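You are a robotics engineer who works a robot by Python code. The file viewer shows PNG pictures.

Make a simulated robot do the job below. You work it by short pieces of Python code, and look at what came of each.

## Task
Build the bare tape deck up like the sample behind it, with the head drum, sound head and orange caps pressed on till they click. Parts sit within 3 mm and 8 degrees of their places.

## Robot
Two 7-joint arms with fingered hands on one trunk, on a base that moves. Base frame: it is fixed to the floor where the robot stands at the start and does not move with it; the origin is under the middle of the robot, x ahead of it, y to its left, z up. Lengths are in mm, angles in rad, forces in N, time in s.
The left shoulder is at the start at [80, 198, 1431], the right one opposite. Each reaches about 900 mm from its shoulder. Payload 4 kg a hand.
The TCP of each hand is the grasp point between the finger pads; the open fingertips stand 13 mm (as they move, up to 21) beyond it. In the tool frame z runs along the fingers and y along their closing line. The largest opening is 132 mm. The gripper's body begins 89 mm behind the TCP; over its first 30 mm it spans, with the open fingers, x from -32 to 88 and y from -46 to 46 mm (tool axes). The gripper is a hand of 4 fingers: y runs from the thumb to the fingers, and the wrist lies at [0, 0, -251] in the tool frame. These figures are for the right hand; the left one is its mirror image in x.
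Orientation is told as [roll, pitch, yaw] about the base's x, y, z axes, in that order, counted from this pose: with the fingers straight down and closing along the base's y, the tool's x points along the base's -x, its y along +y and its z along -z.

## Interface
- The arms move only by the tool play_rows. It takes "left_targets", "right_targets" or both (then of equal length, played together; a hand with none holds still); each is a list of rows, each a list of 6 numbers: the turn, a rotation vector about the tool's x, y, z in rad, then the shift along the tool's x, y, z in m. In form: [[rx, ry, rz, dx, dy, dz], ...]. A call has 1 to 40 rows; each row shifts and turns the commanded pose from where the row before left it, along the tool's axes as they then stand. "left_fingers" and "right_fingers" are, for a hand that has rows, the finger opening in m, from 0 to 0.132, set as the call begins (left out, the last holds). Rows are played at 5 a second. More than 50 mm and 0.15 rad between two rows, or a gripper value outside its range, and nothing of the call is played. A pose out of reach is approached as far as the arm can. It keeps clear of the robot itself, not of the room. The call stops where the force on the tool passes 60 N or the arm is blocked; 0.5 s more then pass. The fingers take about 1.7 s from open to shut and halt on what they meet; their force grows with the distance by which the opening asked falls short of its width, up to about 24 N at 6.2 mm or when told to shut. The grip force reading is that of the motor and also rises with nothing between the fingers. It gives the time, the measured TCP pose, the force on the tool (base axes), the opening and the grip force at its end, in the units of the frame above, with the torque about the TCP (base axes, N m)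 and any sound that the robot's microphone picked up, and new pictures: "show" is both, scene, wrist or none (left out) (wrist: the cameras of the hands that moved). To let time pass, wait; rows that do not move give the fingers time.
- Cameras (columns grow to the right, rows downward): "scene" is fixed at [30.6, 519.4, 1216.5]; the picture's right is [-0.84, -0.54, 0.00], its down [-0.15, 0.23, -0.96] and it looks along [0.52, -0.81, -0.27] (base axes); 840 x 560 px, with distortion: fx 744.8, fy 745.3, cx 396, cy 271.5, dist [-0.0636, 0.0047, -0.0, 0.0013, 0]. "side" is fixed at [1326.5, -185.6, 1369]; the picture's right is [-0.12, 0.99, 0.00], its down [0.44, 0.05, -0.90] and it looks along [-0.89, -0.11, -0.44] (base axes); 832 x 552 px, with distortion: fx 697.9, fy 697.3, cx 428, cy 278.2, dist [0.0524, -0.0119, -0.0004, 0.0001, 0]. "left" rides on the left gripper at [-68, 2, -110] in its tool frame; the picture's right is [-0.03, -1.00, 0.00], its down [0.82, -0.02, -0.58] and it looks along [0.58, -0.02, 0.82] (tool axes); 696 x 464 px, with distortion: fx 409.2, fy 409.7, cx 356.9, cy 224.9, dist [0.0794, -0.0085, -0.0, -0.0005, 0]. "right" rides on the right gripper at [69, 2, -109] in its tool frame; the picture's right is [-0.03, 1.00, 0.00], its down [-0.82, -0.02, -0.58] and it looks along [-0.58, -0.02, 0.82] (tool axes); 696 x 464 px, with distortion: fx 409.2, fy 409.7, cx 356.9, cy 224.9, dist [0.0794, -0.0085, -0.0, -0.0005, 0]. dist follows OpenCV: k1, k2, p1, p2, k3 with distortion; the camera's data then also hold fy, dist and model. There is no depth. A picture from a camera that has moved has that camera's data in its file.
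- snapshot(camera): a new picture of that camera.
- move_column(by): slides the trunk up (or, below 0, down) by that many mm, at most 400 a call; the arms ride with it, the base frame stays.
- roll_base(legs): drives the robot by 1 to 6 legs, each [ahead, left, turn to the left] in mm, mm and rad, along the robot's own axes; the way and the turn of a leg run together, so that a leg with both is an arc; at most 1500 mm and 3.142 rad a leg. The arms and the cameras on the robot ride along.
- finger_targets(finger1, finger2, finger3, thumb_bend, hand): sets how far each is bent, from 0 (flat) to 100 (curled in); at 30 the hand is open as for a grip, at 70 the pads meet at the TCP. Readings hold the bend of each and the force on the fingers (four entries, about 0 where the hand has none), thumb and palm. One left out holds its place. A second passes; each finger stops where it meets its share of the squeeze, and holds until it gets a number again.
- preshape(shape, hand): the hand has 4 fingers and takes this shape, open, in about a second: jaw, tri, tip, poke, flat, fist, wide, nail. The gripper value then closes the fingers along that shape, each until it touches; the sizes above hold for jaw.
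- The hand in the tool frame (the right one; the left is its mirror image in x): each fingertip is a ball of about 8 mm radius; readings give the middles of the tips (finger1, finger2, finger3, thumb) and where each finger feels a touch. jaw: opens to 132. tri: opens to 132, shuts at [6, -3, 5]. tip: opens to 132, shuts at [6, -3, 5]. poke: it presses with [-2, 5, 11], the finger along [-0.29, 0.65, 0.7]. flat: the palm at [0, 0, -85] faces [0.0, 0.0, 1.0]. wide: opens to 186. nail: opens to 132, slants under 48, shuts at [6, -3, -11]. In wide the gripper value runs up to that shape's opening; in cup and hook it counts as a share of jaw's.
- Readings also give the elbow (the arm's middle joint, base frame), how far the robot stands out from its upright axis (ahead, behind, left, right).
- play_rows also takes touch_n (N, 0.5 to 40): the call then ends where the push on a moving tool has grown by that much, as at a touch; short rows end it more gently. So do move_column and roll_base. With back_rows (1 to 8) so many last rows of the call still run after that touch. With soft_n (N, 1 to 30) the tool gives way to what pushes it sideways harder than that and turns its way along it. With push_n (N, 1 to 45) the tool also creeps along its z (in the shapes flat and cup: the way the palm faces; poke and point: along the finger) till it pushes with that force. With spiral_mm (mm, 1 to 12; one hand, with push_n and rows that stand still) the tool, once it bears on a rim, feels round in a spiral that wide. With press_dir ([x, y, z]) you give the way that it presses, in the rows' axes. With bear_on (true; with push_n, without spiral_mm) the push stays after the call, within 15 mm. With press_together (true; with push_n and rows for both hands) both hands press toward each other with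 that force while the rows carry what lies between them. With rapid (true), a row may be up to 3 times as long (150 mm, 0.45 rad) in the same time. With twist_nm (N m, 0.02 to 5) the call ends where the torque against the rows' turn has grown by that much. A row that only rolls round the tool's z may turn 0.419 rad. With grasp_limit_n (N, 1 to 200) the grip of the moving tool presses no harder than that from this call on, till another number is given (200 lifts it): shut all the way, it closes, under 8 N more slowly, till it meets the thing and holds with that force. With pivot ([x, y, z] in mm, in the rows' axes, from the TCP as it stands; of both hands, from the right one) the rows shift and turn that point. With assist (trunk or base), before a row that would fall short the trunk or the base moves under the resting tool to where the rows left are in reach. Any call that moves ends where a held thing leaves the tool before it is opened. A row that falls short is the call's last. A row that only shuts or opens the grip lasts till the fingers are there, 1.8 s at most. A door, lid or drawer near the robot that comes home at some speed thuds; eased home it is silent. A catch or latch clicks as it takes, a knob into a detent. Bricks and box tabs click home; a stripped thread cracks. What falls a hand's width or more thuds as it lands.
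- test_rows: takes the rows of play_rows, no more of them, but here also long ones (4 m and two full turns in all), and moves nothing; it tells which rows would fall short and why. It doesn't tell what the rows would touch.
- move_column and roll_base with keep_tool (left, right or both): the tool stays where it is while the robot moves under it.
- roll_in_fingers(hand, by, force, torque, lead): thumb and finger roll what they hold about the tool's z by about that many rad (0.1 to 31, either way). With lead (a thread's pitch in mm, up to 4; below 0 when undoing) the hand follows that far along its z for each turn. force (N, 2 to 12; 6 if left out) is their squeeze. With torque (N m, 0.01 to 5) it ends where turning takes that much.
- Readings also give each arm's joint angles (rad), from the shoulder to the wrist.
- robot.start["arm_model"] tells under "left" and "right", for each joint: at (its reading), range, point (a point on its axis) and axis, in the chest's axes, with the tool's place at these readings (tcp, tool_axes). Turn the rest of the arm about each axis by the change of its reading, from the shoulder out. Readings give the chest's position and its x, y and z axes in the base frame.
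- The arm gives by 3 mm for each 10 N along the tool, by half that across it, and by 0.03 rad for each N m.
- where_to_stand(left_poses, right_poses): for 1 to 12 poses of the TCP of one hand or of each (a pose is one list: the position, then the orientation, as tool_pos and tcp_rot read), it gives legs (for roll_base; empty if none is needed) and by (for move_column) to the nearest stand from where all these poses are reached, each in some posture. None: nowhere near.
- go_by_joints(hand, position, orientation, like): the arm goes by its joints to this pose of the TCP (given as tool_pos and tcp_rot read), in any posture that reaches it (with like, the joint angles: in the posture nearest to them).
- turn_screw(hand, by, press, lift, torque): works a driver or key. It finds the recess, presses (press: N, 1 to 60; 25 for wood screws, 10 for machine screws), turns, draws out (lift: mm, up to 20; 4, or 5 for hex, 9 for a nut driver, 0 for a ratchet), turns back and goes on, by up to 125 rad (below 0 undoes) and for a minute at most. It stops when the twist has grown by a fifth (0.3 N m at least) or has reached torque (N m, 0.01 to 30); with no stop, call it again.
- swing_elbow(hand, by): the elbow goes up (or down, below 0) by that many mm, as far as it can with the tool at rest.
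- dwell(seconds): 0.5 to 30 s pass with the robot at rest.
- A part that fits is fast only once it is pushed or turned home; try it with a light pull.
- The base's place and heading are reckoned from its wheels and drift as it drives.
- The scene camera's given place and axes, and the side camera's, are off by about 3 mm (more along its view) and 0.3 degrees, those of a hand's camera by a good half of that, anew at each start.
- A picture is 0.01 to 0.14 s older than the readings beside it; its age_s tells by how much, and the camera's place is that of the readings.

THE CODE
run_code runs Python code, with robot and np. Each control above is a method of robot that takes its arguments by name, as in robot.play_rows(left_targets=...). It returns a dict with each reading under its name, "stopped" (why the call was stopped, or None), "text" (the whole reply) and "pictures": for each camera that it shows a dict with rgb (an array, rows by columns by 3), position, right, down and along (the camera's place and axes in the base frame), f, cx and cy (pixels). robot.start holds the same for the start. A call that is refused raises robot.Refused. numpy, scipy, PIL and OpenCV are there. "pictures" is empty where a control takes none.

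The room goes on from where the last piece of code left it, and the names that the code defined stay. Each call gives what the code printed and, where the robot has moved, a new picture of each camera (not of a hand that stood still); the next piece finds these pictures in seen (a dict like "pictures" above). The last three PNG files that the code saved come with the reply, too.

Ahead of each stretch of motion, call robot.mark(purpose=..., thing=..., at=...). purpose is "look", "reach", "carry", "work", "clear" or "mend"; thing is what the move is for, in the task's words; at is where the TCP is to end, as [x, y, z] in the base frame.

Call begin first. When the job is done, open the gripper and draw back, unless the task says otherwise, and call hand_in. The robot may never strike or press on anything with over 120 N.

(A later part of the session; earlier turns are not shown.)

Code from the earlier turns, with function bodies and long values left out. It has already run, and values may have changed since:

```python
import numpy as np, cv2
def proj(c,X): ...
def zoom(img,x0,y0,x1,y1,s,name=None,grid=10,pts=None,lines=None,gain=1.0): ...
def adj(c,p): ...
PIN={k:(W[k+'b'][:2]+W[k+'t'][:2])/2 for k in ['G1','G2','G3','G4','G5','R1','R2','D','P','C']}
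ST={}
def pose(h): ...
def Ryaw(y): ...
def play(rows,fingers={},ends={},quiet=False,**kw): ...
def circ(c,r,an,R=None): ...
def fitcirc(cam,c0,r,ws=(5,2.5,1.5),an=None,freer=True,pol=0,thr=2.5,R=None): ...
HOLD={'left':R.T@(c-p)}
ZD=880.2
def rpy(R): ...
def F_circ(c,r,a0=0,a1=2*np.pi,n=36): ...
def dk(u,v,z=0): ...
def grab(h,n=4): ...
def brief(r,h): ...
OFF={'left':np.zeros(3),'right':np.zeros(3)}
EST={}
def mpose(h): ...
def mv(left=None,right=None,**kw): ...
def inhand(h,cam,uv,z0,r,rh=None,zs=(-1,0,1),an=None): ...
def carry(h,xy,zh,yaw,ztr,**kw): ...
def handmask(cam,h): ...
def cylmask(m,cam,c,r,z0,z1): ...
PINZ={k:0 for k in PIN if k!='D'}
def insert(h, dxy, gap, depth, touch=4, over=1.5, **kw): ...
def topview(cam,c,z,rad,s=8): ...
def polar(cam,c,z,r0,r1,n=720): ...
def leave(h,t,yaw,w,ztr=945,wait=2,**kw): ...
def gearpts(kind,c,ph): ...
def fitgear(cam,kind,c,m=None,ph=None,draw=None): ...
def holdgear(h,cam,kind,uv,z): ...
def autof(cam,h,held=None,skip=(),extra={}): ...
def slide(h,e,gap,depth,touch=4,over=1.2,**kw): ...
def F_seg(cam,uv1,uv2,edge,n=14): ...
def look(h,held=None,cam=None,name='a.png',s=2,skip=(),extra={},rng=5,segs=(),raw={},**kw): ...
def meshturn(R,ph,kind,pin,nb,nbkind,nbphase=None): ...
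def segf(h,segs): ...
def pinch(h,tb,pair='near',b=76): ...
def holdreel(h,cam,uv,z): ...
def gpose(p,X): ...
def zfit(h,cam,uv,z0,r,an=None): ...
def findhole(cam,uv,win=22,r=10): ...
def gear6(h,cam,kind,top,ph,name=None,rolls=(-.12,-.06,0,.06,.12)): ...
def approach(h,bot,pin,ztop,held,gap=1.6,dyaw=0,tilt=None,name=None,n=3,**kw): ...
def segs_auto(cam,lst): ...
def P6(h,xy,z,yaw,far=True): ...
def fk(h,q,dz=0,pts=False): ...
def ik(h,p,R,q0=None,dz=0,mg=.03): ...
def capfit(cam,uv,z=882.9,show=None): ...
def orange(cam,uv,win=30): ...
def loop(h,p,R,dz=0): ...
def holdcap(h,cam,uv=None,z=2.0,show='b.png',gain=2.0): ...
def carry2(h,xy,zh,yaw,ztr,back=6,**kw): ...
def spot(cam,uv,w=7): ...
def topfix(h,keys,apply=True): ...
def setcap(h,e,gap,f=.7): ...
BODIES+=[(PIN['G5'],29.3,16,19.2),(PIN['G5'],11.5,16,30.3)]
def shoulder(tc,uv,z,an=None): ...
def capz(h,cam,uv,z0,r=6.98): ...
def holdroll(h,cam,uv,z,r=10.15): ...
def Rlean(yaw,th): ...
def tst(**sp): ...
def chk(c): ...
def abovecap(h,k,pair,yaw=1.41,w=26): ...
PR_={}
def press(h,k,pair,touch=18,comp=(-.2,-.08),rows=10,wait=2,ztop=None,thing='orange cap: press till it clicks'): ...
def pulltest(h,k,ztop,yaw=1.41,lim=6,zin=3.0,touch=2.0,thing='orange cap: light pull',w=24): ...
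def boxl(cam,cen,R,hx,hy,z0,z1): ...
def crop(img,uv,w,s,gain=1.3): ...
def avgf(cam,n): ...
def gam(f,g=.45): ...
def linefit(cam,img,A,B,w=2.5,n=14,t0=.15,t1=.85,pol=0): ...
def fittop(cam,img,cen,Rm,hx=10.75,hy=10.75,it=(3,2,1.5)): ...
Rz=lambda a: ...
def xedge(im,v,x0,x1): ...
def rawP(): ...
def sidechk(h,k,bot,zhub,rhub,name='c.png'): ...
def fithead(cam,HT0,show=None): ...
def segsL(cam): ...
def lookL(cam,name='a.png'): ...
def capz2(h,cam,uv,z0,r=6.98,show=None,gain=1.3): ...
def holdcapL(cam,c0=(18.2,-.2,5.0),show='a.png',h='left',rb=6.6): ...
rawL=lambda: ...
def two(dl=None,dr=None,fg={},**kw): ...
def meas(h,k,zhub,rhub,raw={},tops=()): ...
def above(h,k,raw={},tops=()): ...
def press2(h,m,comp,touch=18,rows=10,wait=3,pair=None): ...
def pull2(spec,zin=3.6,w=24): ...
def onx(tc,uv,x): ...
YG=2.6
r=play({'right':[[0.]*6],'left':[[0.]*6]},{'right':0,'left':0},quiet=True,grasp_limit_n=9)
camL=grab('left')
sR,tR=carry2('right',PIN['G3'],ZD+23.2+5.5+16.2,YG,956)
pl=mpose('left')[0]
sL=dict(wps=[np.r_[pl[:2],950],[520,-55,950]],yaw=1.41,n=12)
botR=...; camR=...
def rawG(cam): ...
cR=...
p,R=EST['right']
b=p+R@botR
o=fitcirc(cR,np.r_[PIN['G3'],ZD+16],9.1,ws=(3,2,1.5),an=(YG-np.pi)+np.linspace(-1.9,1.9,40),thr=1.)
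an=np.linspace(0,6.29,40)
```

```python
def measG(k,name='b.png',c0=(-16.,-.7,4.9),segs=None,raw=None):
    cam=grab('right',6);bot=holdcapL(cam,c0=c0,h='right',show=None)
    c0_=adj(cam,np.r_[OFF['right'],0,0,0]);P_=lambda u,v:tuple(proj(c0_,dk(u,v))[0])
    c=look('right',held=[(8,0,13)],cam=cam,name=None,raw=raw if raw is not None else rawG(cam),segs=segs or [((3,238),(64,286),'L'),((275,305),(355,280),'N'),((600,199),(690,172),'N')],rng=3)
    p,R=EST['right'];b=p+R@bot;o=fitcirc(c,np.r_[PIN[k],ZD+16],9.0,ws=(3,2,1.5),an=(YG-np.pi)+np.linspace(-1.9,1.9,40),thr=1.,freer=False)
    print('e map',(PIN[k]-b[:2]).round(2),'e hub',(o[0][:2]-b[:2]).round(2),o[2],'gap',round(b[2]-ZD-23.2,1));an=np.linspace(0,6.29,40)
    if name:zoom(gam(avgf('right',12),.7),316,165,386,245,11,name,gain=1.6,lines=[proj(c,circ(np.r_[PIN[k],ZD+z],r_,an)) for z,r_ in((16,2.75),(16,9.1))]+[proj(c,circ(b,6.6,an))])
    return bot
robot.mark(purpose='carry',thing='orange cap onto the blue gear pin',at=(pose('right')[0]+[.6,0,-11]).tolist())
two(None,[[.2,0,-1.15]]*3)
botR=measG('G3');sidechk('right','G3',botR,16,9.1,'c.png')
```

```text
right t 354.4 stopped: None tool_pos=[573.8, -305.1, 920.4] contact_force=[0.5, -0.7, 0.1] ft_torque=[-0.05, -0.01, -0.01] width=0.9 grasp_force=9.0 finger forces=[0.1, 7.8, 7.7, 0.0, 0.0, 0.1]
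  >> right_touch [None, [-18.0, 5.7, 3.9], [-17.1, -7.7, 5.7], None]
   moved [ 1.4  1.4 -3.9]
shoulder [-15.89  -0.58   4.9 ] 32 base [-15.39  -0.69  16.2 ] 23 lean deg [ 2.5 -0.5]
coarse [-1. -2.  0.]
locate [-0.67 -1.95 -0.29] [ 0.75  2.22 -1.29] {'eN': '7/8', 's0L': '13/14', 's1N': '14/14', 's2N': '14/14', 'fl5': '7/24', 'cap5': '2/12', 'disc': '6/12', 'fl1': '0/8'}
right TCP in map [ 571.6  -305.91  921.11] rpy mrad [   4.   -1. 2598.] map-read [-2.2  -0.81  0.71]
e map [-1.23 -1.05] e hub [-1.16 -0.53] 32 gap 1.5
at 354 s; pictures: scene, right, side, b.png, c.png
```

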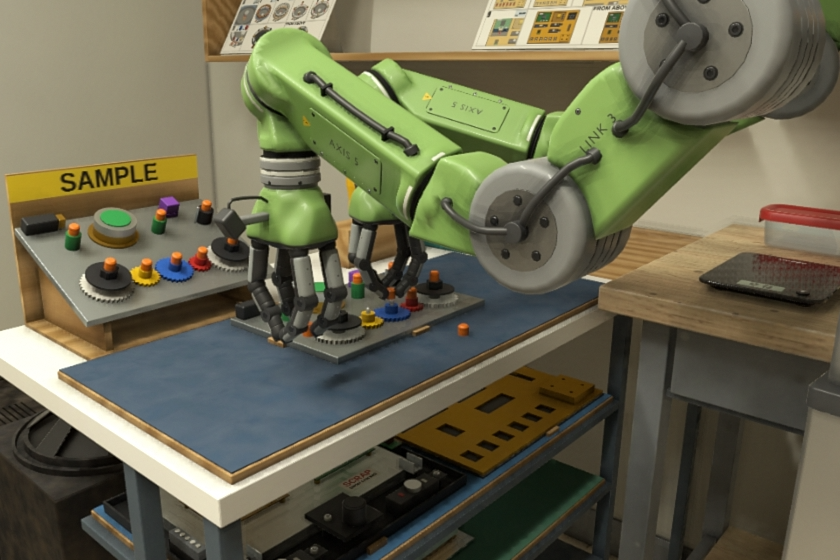

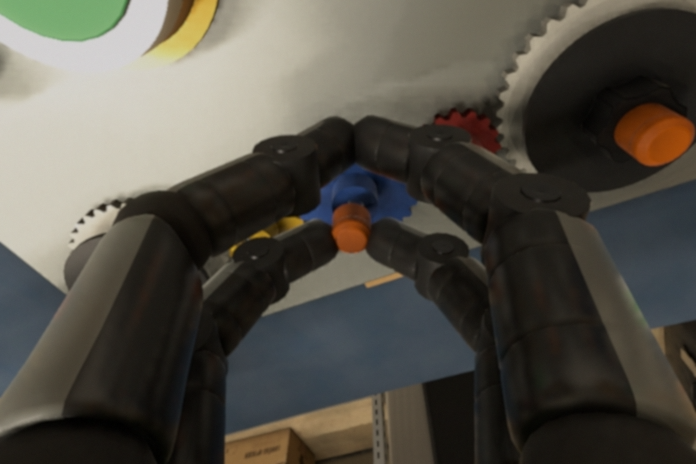

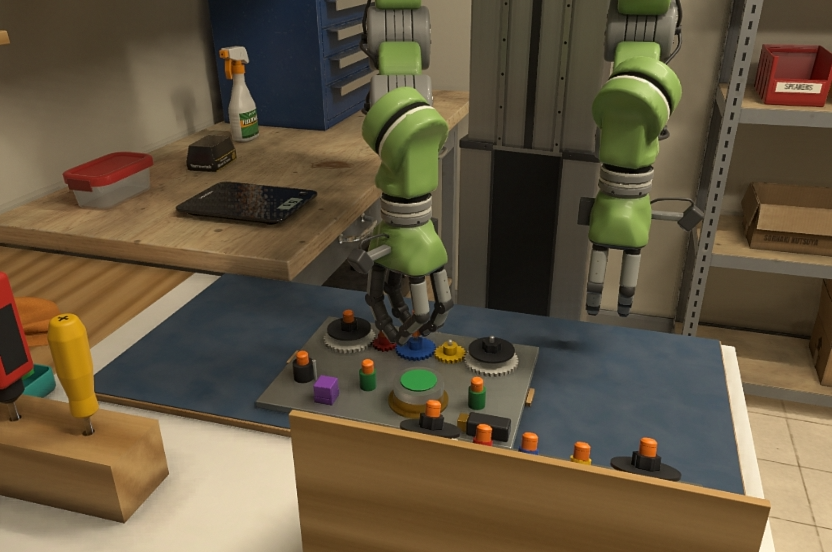

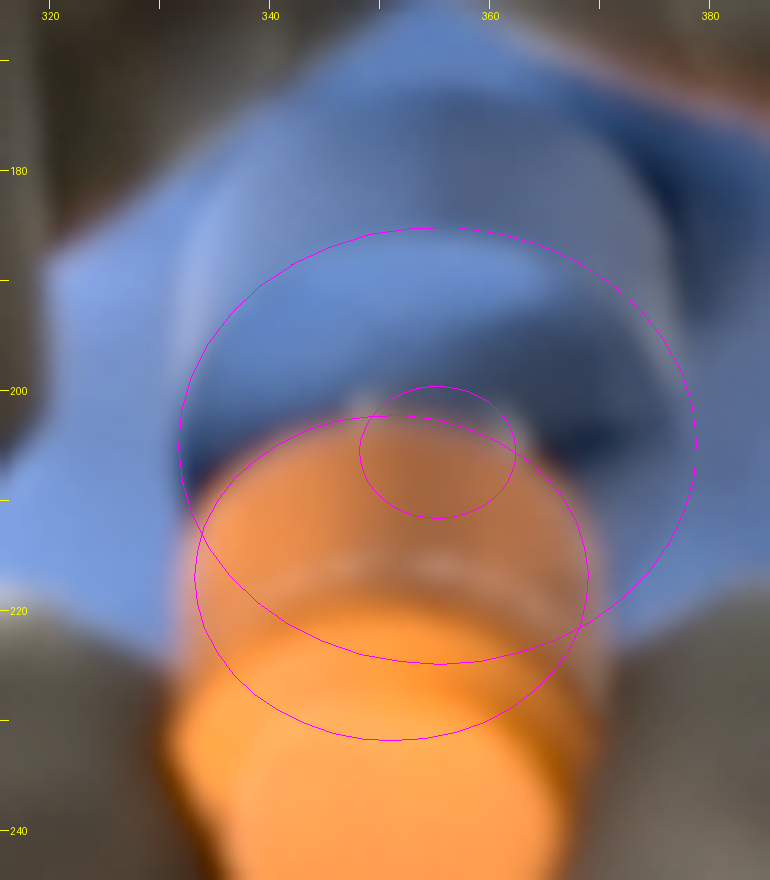

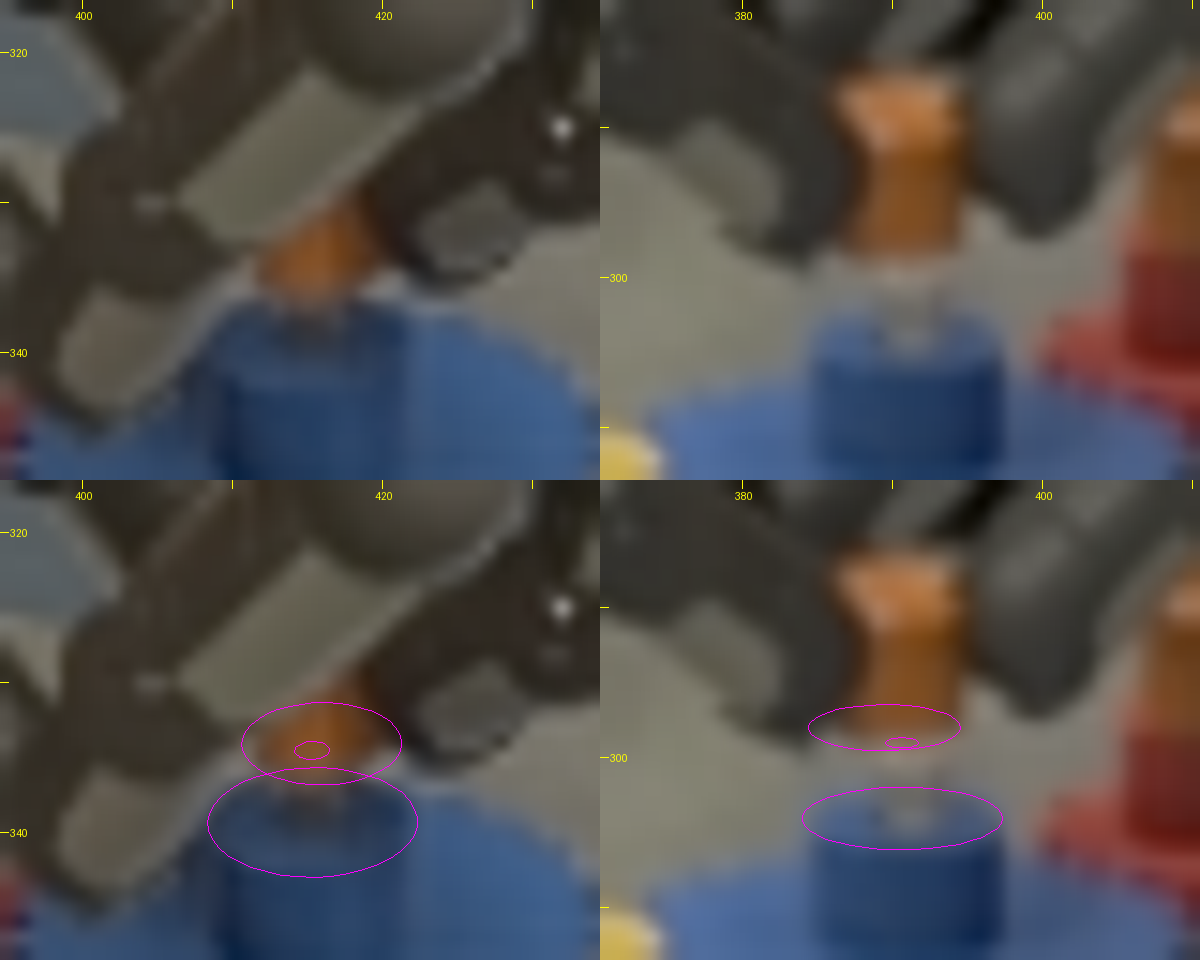

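```python
two(None,[[-.45,-.55,-.4]]*2)
botR=measG('G3');sidechk('right','G3',botR,16,9.1,'c.png')
```

```text
right t 355.1 stopped: None tool_pos=[572.3, -308.0, 920.1] contact_force=[-1.3, 0.5, -0.5] ft_torque=[0.02, 0.01, 0.01] width=0.9 grasp_force=9.1 finger forces=[0.0, 7.8, 7.7, 0.0, 0.0, 0.0]
  >> right_touch [None, [-18.4, 5.8, 5.5], [-16.7, -7.0, 5.4], None]
   moved [-1.5 -2.9 -0.3]
shoulder [-15.86  -0.51   4.9 ] 33 base [-15.29  -0.67  16.2 ] 21 lean deg [ 2.9 -0.8]
coarse [ 0.  -1.5  0. ]
locate [ 0.18 -1.51 -0.65] [-0.72  1.3   0.55] {'eN': '7/8', 's0L': '12/14', 's1N': '14/14', 's2N': '14/14', 'fl5': '8/24', 'cap5': '3/12', 'disc': '1/12', 'fl1': '1/8'}
right TCP in map [ 570.66 -308.68  921.28] rpy mrad [   5.   -0. 2599.] map-read [-1.64 -0.68  1.18]
e map [-0.36  1.82] e hub [-0.16  1.33] 37 gap 1.7
at 355 s; pictures: scene, side, b.png, c.png
```

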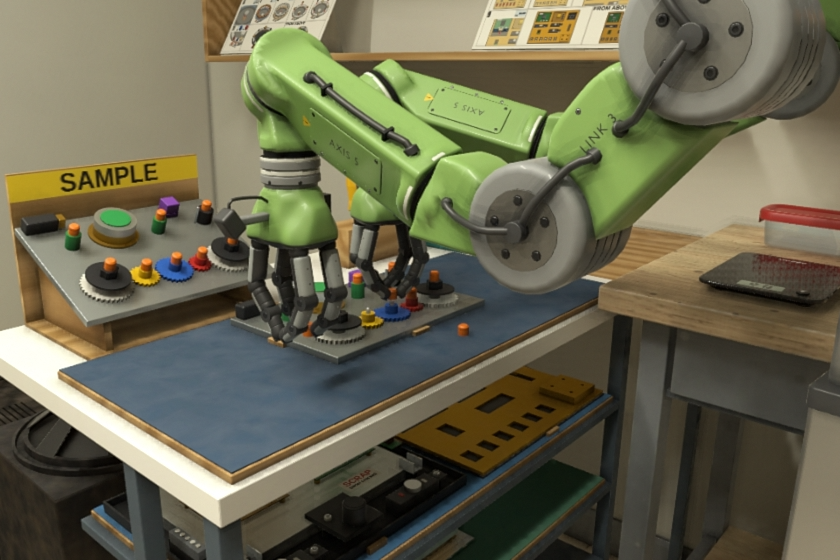

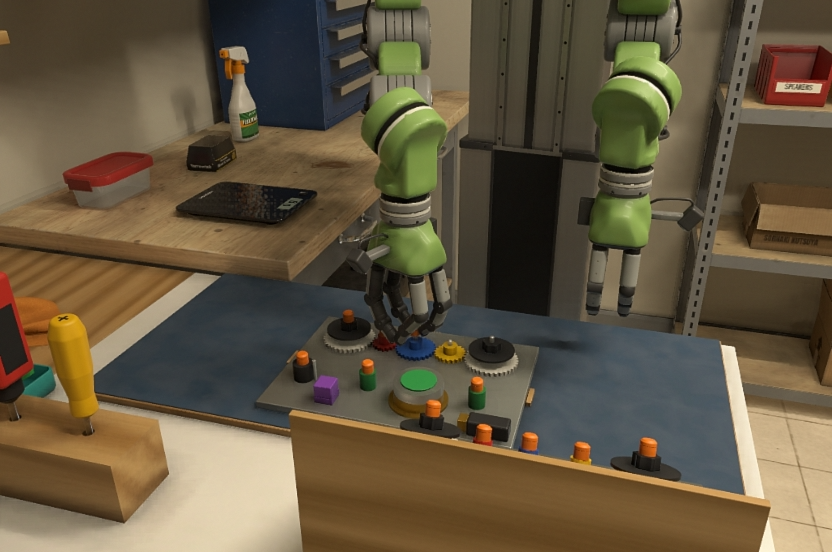

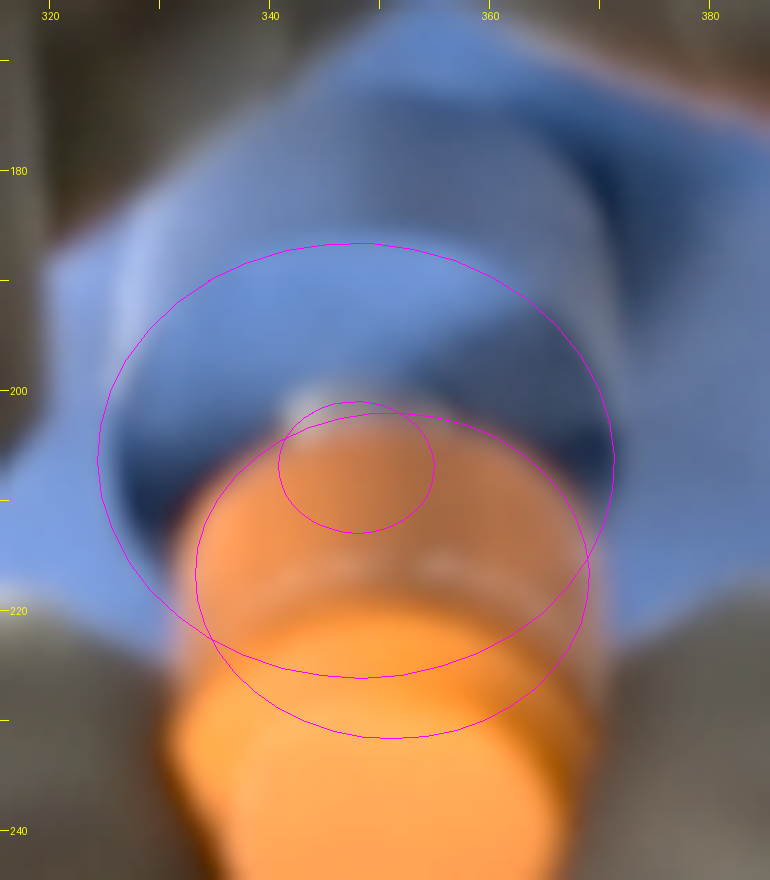

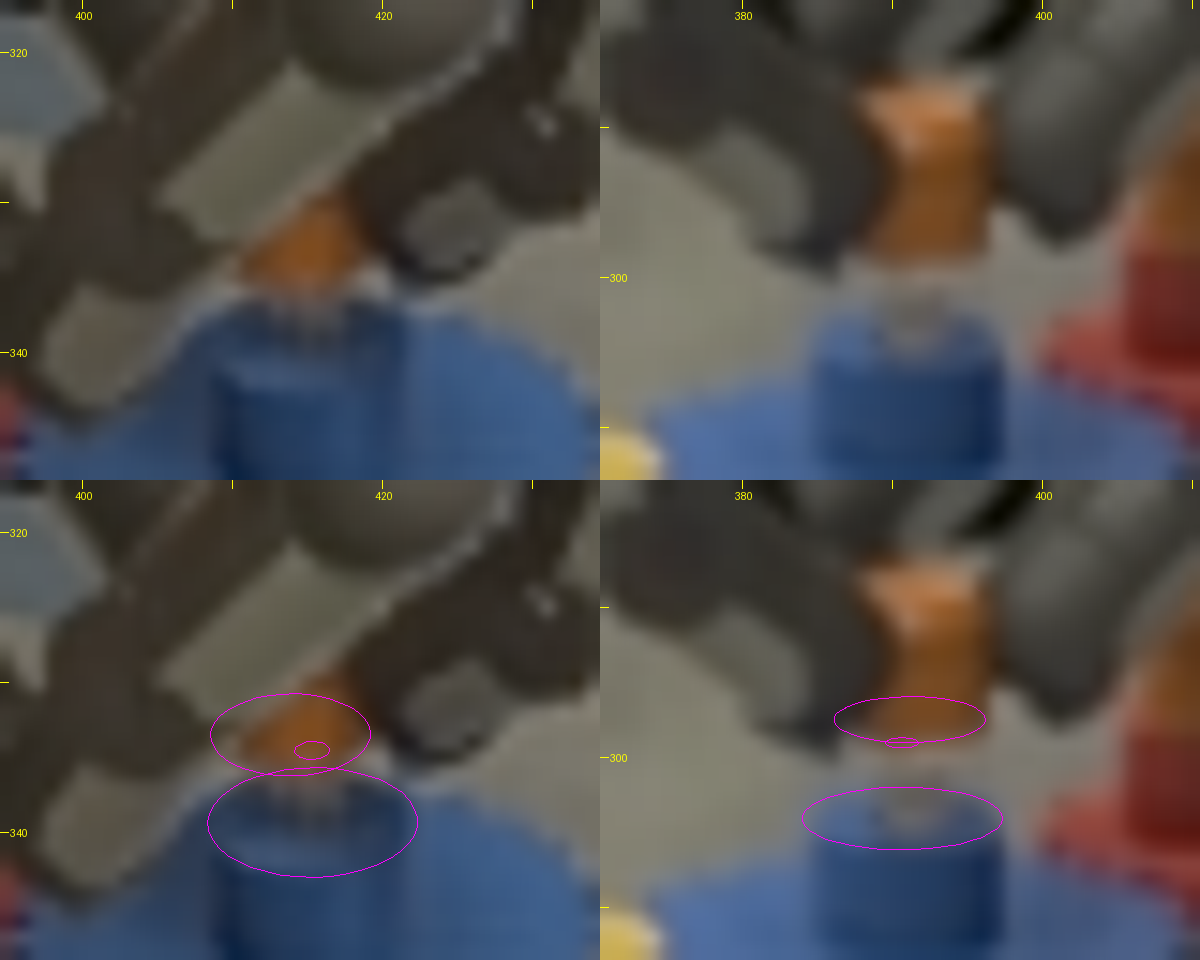

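```python
r=two(None,[[.25,.15,-.7]]+[[0,0,-1.3]]*6,touch_n=3)
botR=measG('G3');sidechk('right','G3',botR,16,9.1,'c.png')
```

```text
right t 356.9 stopped: None tool_pos=[573.5, -306.9, 914.1] contact_force=[-0.1, -0.8, 2.3] ft_torque=[0.01, 0.03, -0.01] width=0.9 grasp_force=9.6 finger forces=[0.0, 8.2, 7.9, 0.0, 0.0, 0.1]
  >> right_touch [None, [-18.8, 5.9, 4.3], [-17.0, -7.1, 3.7], None]
   moved [ 1.2  1.1 -6. ]
shoulder [-16.2  -0.8   4.9] 32 base [-15.59  -0.51  16.2 ] 23 lean deg [3.1 1.5]
coarse [ 0. -3.  0.]
locate [-0.37 -3.02 -0.58] [-0.97  0.16 -0.17] {'eN': '7/8', 's0L': '9/14', 's1N': '14/14', 's2N': '14/14', 'fl5': '4/24', 'cap5': '2/12', 'disc': '1/12', 'fl1': '5/8'}
right TCP in map [ 571.61 -309.16  914.64] rpy mrad [   4.    1. 2598.] map-read [-1.89 -2.26  0.54]
e map [-1.    2.28] e hub [-1.92  3.04] 18 gap -5.0
at 357 s; pictures: scene, right, side, b.png, c.png
```

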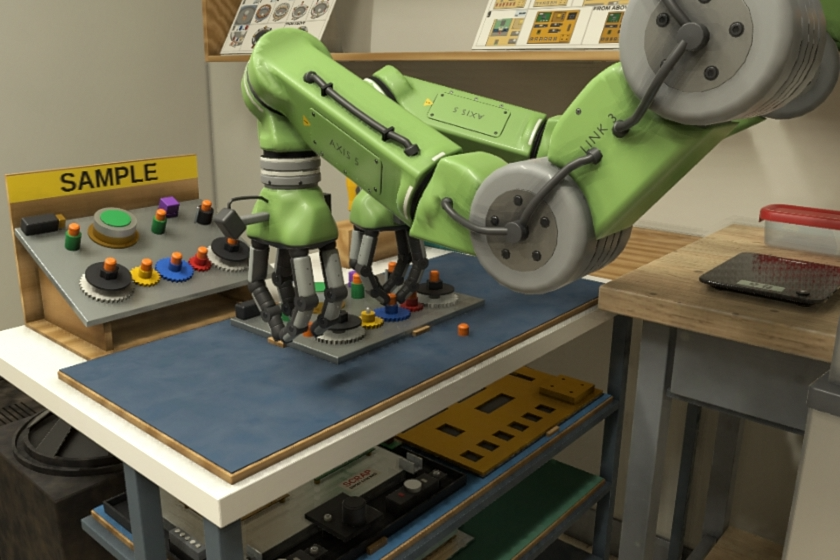

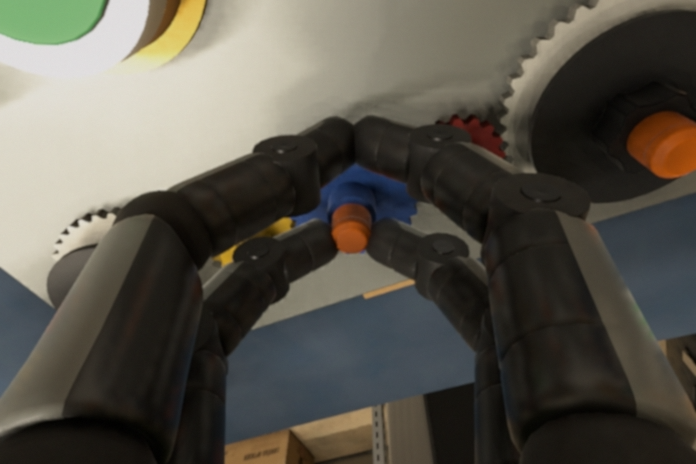

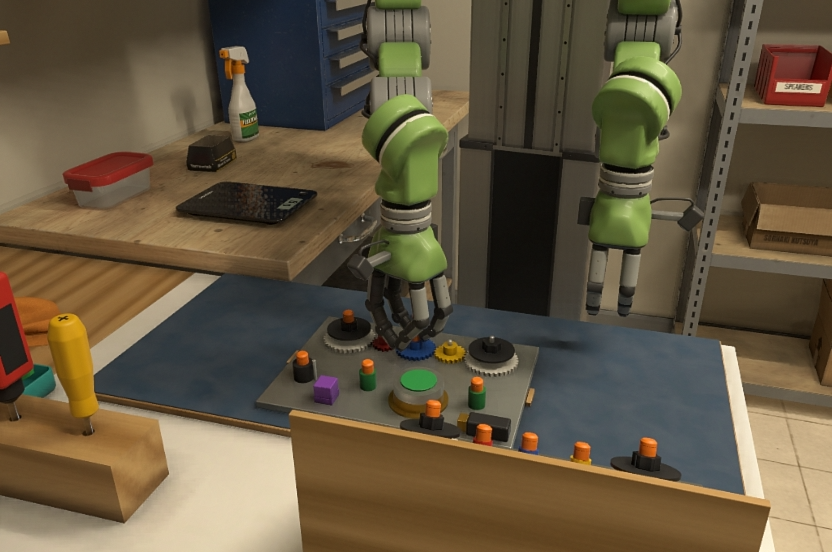

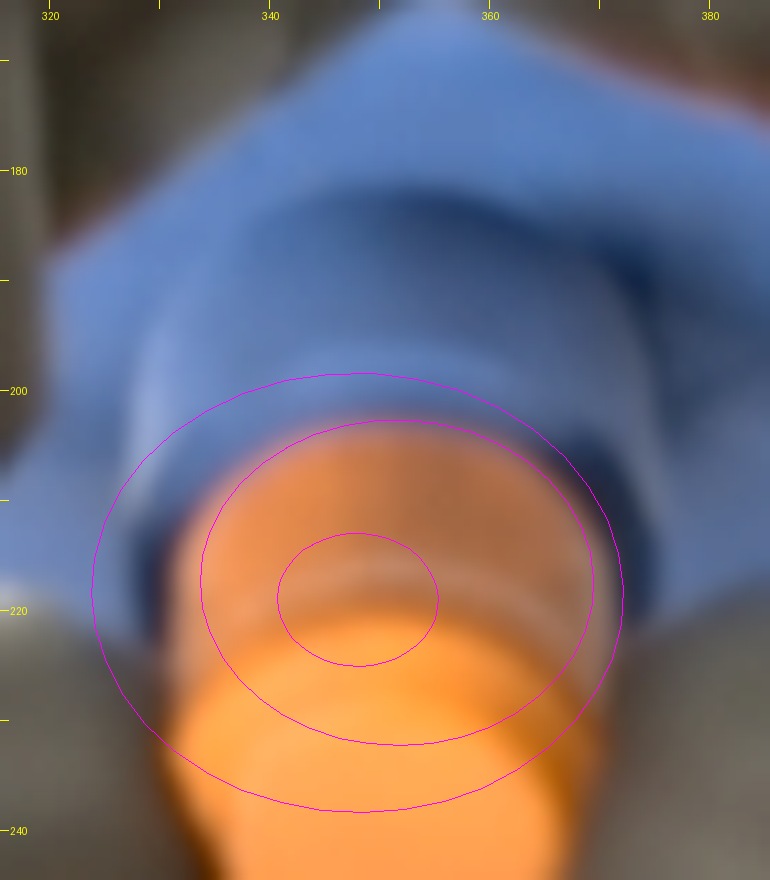

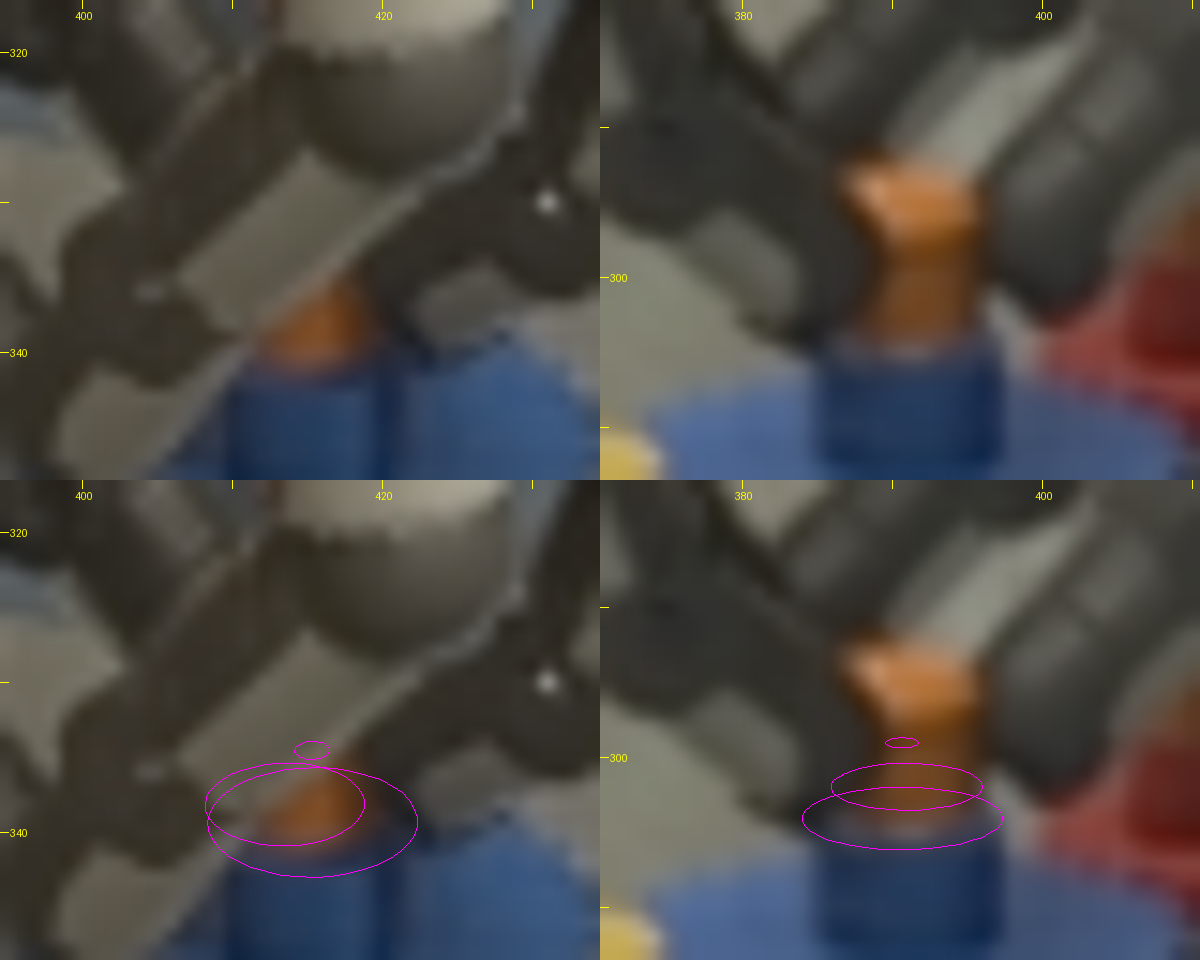

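```python
OFF['right']=np.array([-1.9,-.3,.3]);EST.clear();R=Ryaw(YG)
d=R@[1.5,-.4,-14.0]
robot.mark(purpose='reach',thing='orange cap: fingertips over its top',at=(pose('right')[0]+d).tolist())
two(None,[[0,0,0],[0,0,0],d*.3,d*.45,d*.25],{'right':24})
PINZ.pop('G3',None);BODIES.append((PIN['G3'],7,16,28.6));HOLD['right']=np.array([-18,0,18.])
camR=grab('right',6);pr=mpose('right')[0];print(pr[2]-ZD-30.2)
mR,bR=capz2('right',camR,(352,214),pr[2]-ZD-30.2,show='a.png',gain=2);capz('right',camR,(352,214),pr[2]-ZD-30.2)
p,R=mpose('right');sidechk('right','G3',R.T@(np.r_[PIN['G3'],ZD+18]-p),16,9.1,'c.png')
```

```text
right t 359.0 stopped: None tool_pos=[575.3, -307.5, 926.2] contact_force=[1.0, -0.3, 0.3] ft_torque=[-0.01, 0.0, 0.01] width=24.5 grasp_force=0.1 finger forces=[0.0, 0.1, 0.0, 0.1, 0.0, 0.0]
   moved [ 1.8 -0.6 12.1]
16.099999999999955
shoulder [-13.74  -0.17  17.4    7.01  13.  ] by radius [-13.34  -0.15  16.78   6.98  13.  ]
shoulder at assumed z [-15.84  -3.7   17.4    6.75  11.  ]  by radius [-14.09  -4.48  15.83   6.98  11.  ]
at 359 s; pictures: scene, right, side, a.png, c.png
```

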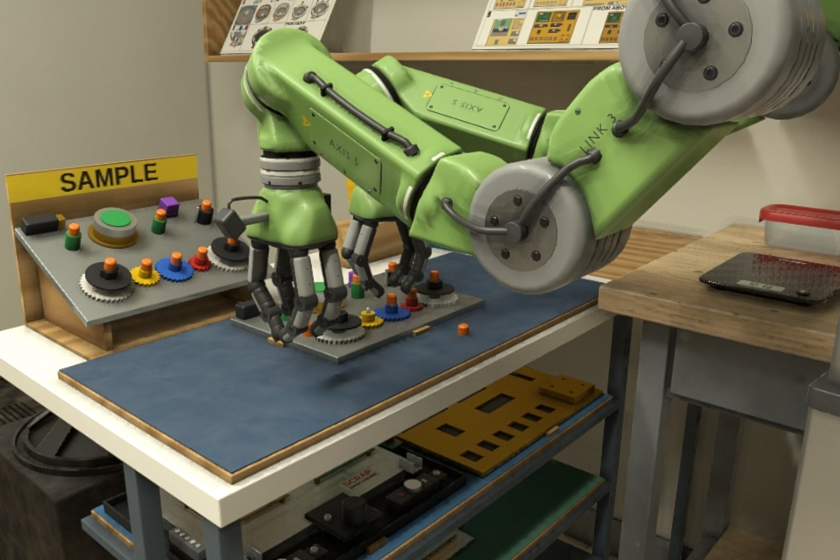

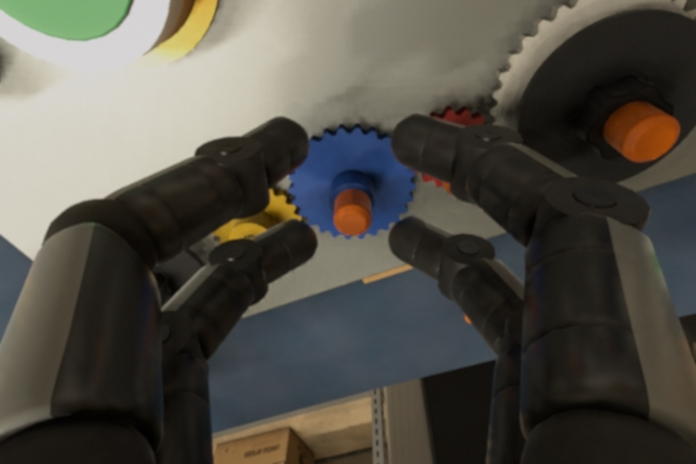

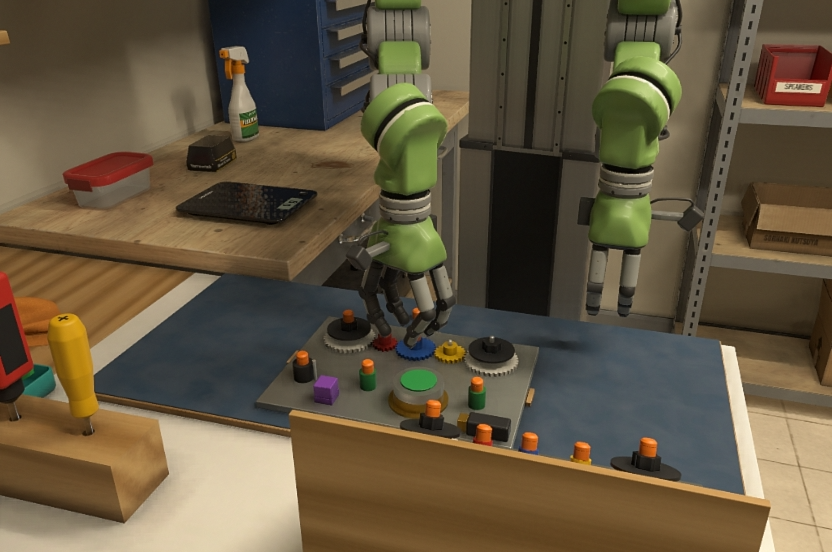

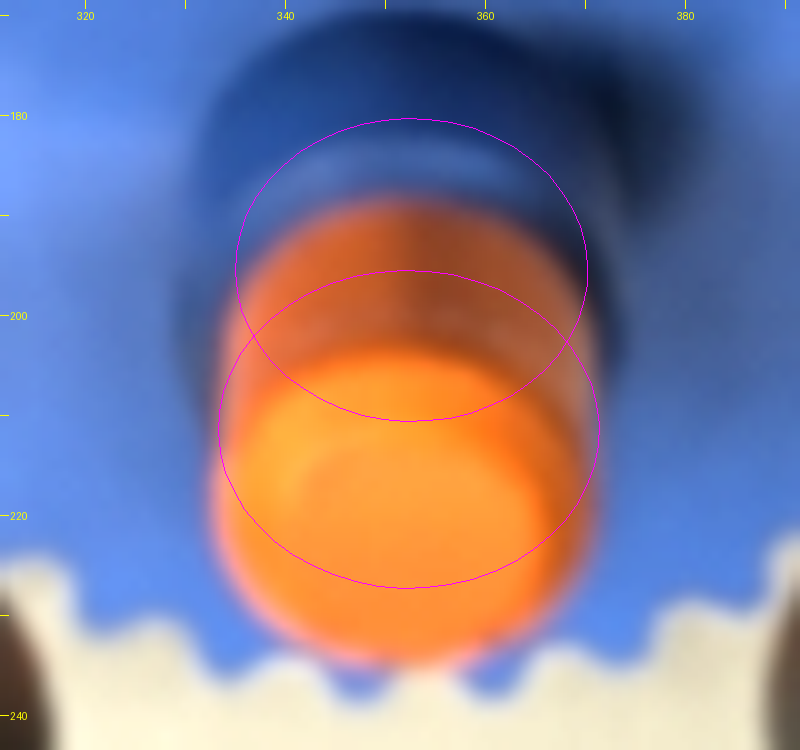

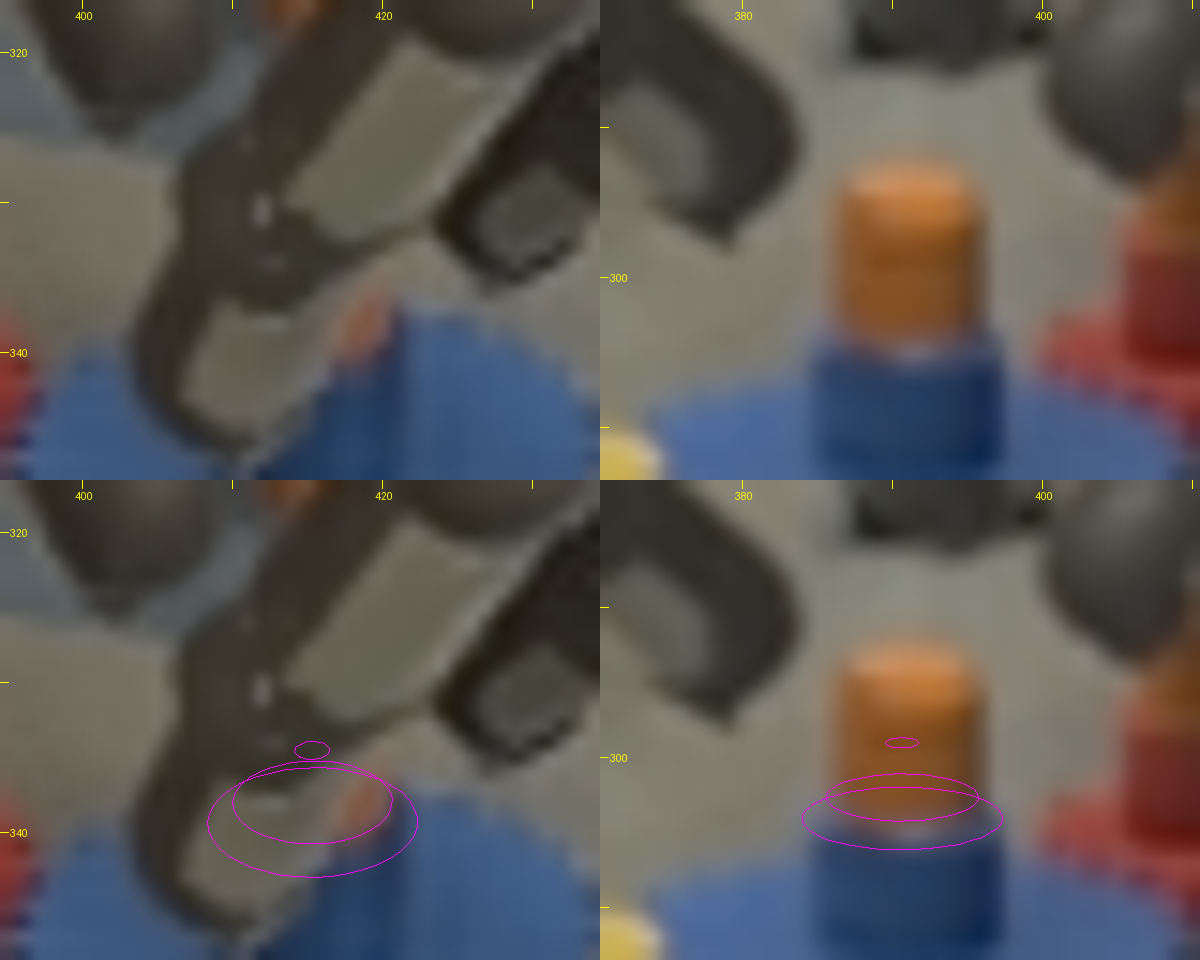

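```python
mR,bR=capz2('right',camR,(352,223),16.1,show='a.png',gain=2)
if abs(mR[0]+18)<3 and abs(mR[1])<3 and 14<bR[2]<19:
    okR=press2('right',np.r_[mR[:2],16.1],(-.1,-.085));print(okR)
```

```text
shoulder [-17.18  -0.47  17.4    7.08  49.  ] by radius [-15.91  -0.41  15.56   6.98  49.  ]
press: off [ 0.9 -0. ] gap 1.6
t 363.1 stopped: stopped in row 14 (right hand): the force on the tool changed by as much as was asked; the commanded pose now lies on the row's line, as far along as the tool got tool_pos=[576.1, -309.1, 924.3] contact_force=[-1.2, -2.1, 3.2] ft_torque=[0.02, 0.12, 0.04] width=0.1 grasp_force=4.7 finger forces=[0.1, 0.0, 0.0, 0.1, 0.0, 0.1]
  >> heard snap
  >> stopped in row 14 (right hand) the force on the tool changed by as much as was asked; the commanded pose now lies on the row's line, as far along as the tool got
moved [ 0.8 -1.6 -1.9] press rows 8 [[18.1, 7.7, 5.1], [-18.3, 6.7, 5.4], [-18.2, -5.5, 3.3], [17.9, -4.7, 4.4]]
True
at 363 s; pictures: scene, right, side, a.png
```

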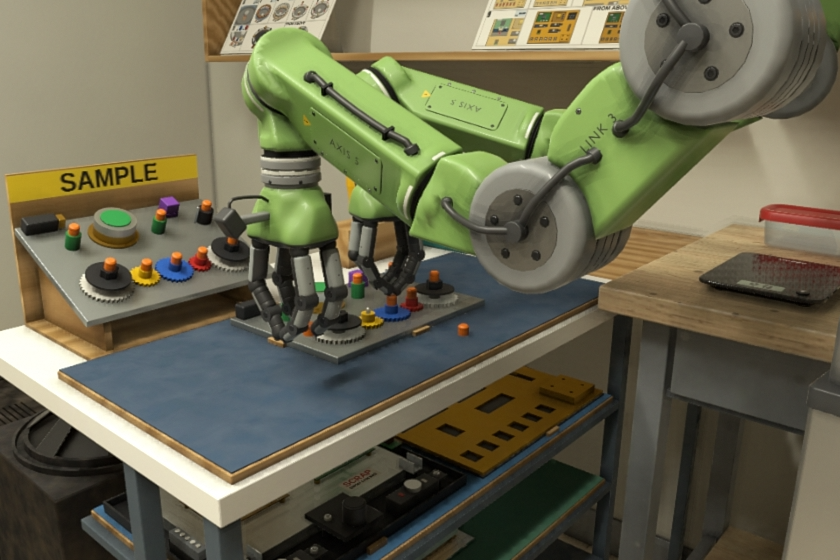

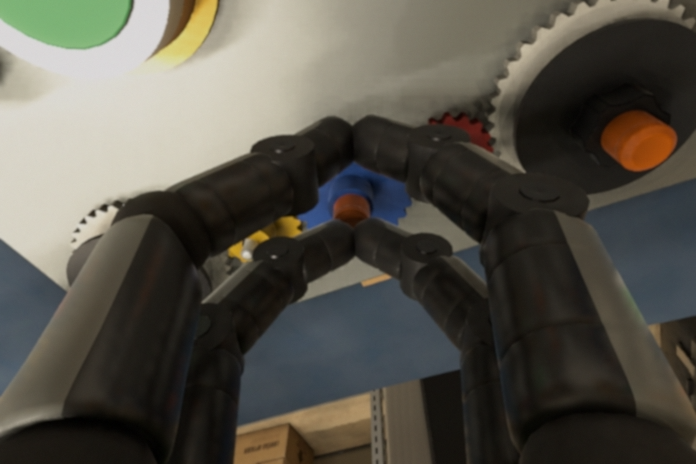

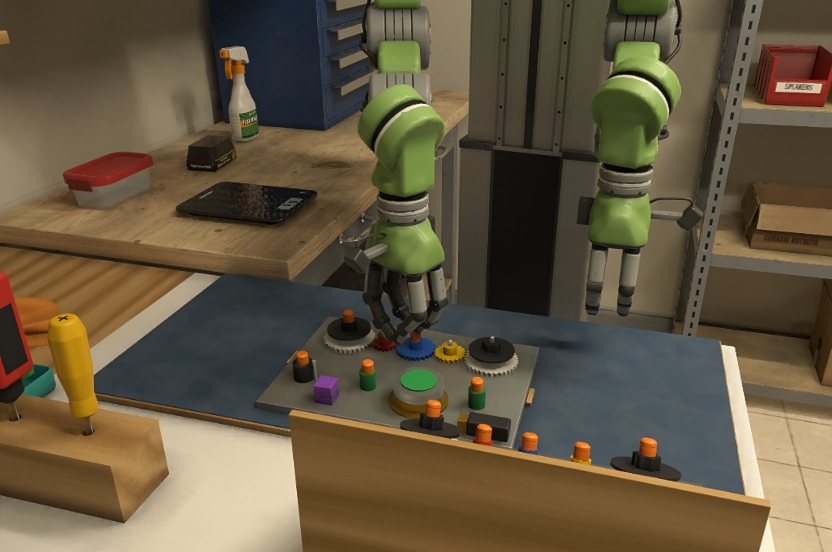

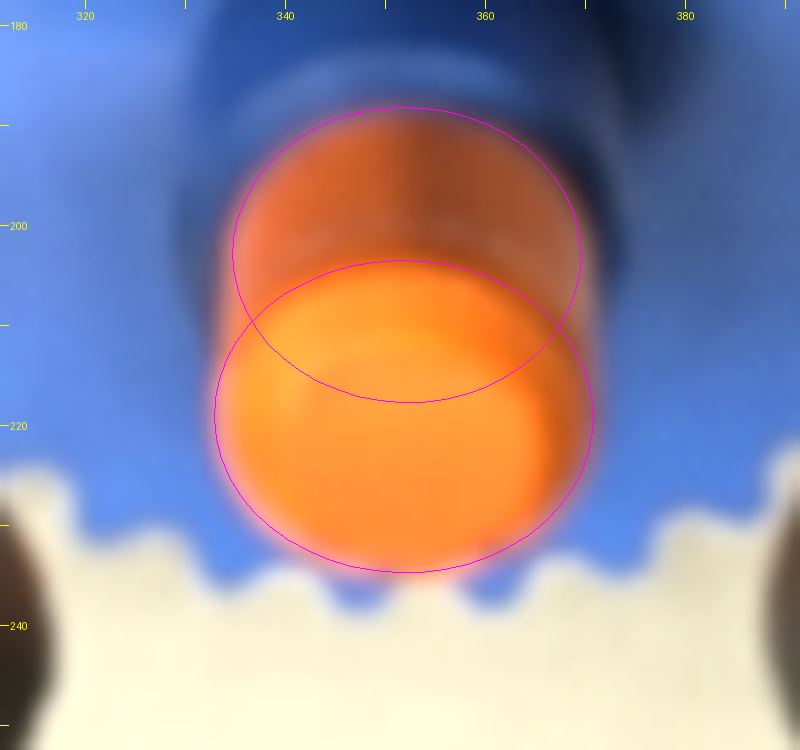

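```python
PR_['right']=np.zeros(2)
pull2({'right':ZD+28.6},zin=3.3,w=23)
```

```text
right t 365.4 stopped: None tool_pos=[574.8, -307.2, 912.1] contact_force=[0.4, 0.2, 0.4] ft_torque=[0.01, -0.02, -0.03] width=24.0 grasp_force=0.0 finger forces=[0.0, 0.0, 0.0, 0.1, 0.1, 0.0]
   moved [ -1.3   1.9 -12.2]
right top below tcp 3.6
right [0.1, 5.3, 5.1, 0.1, 0.0, 0.0] [0.08, 0.07, -0.1] [None, [-20.1, 7.3, 4.5], [-18.4, -7.0, 5.0], None]
t 368.4 stopped: stopped in row 5 (right hand): the force on the tool changed by as much as was asked; the commanded pose now lies on the row's line, as far along as the tool got tool_pos=[576.4, -307.3, 912.1] contact_force=[-1.1, 0.5, -1.4] ft_torque=[-0.01, 0.0, 0.03] width=0.1 grasp_force=5.5 finger forces=[0.1, 5.6, 5.6, 0.0, 0.1, 0.0]
  >> right_touch [None, [-17.9, 7.3, 5.3], [-17.8, -6.1, 6.3], None]
  >> stopped in row 5 (right hand) the force on the tool changed by as much as was asked; the commanded pose now lies on the row's line, as far along as the tool got
rose -0.2 HOLDS
at 368 s; pictures: scene, right, side
```

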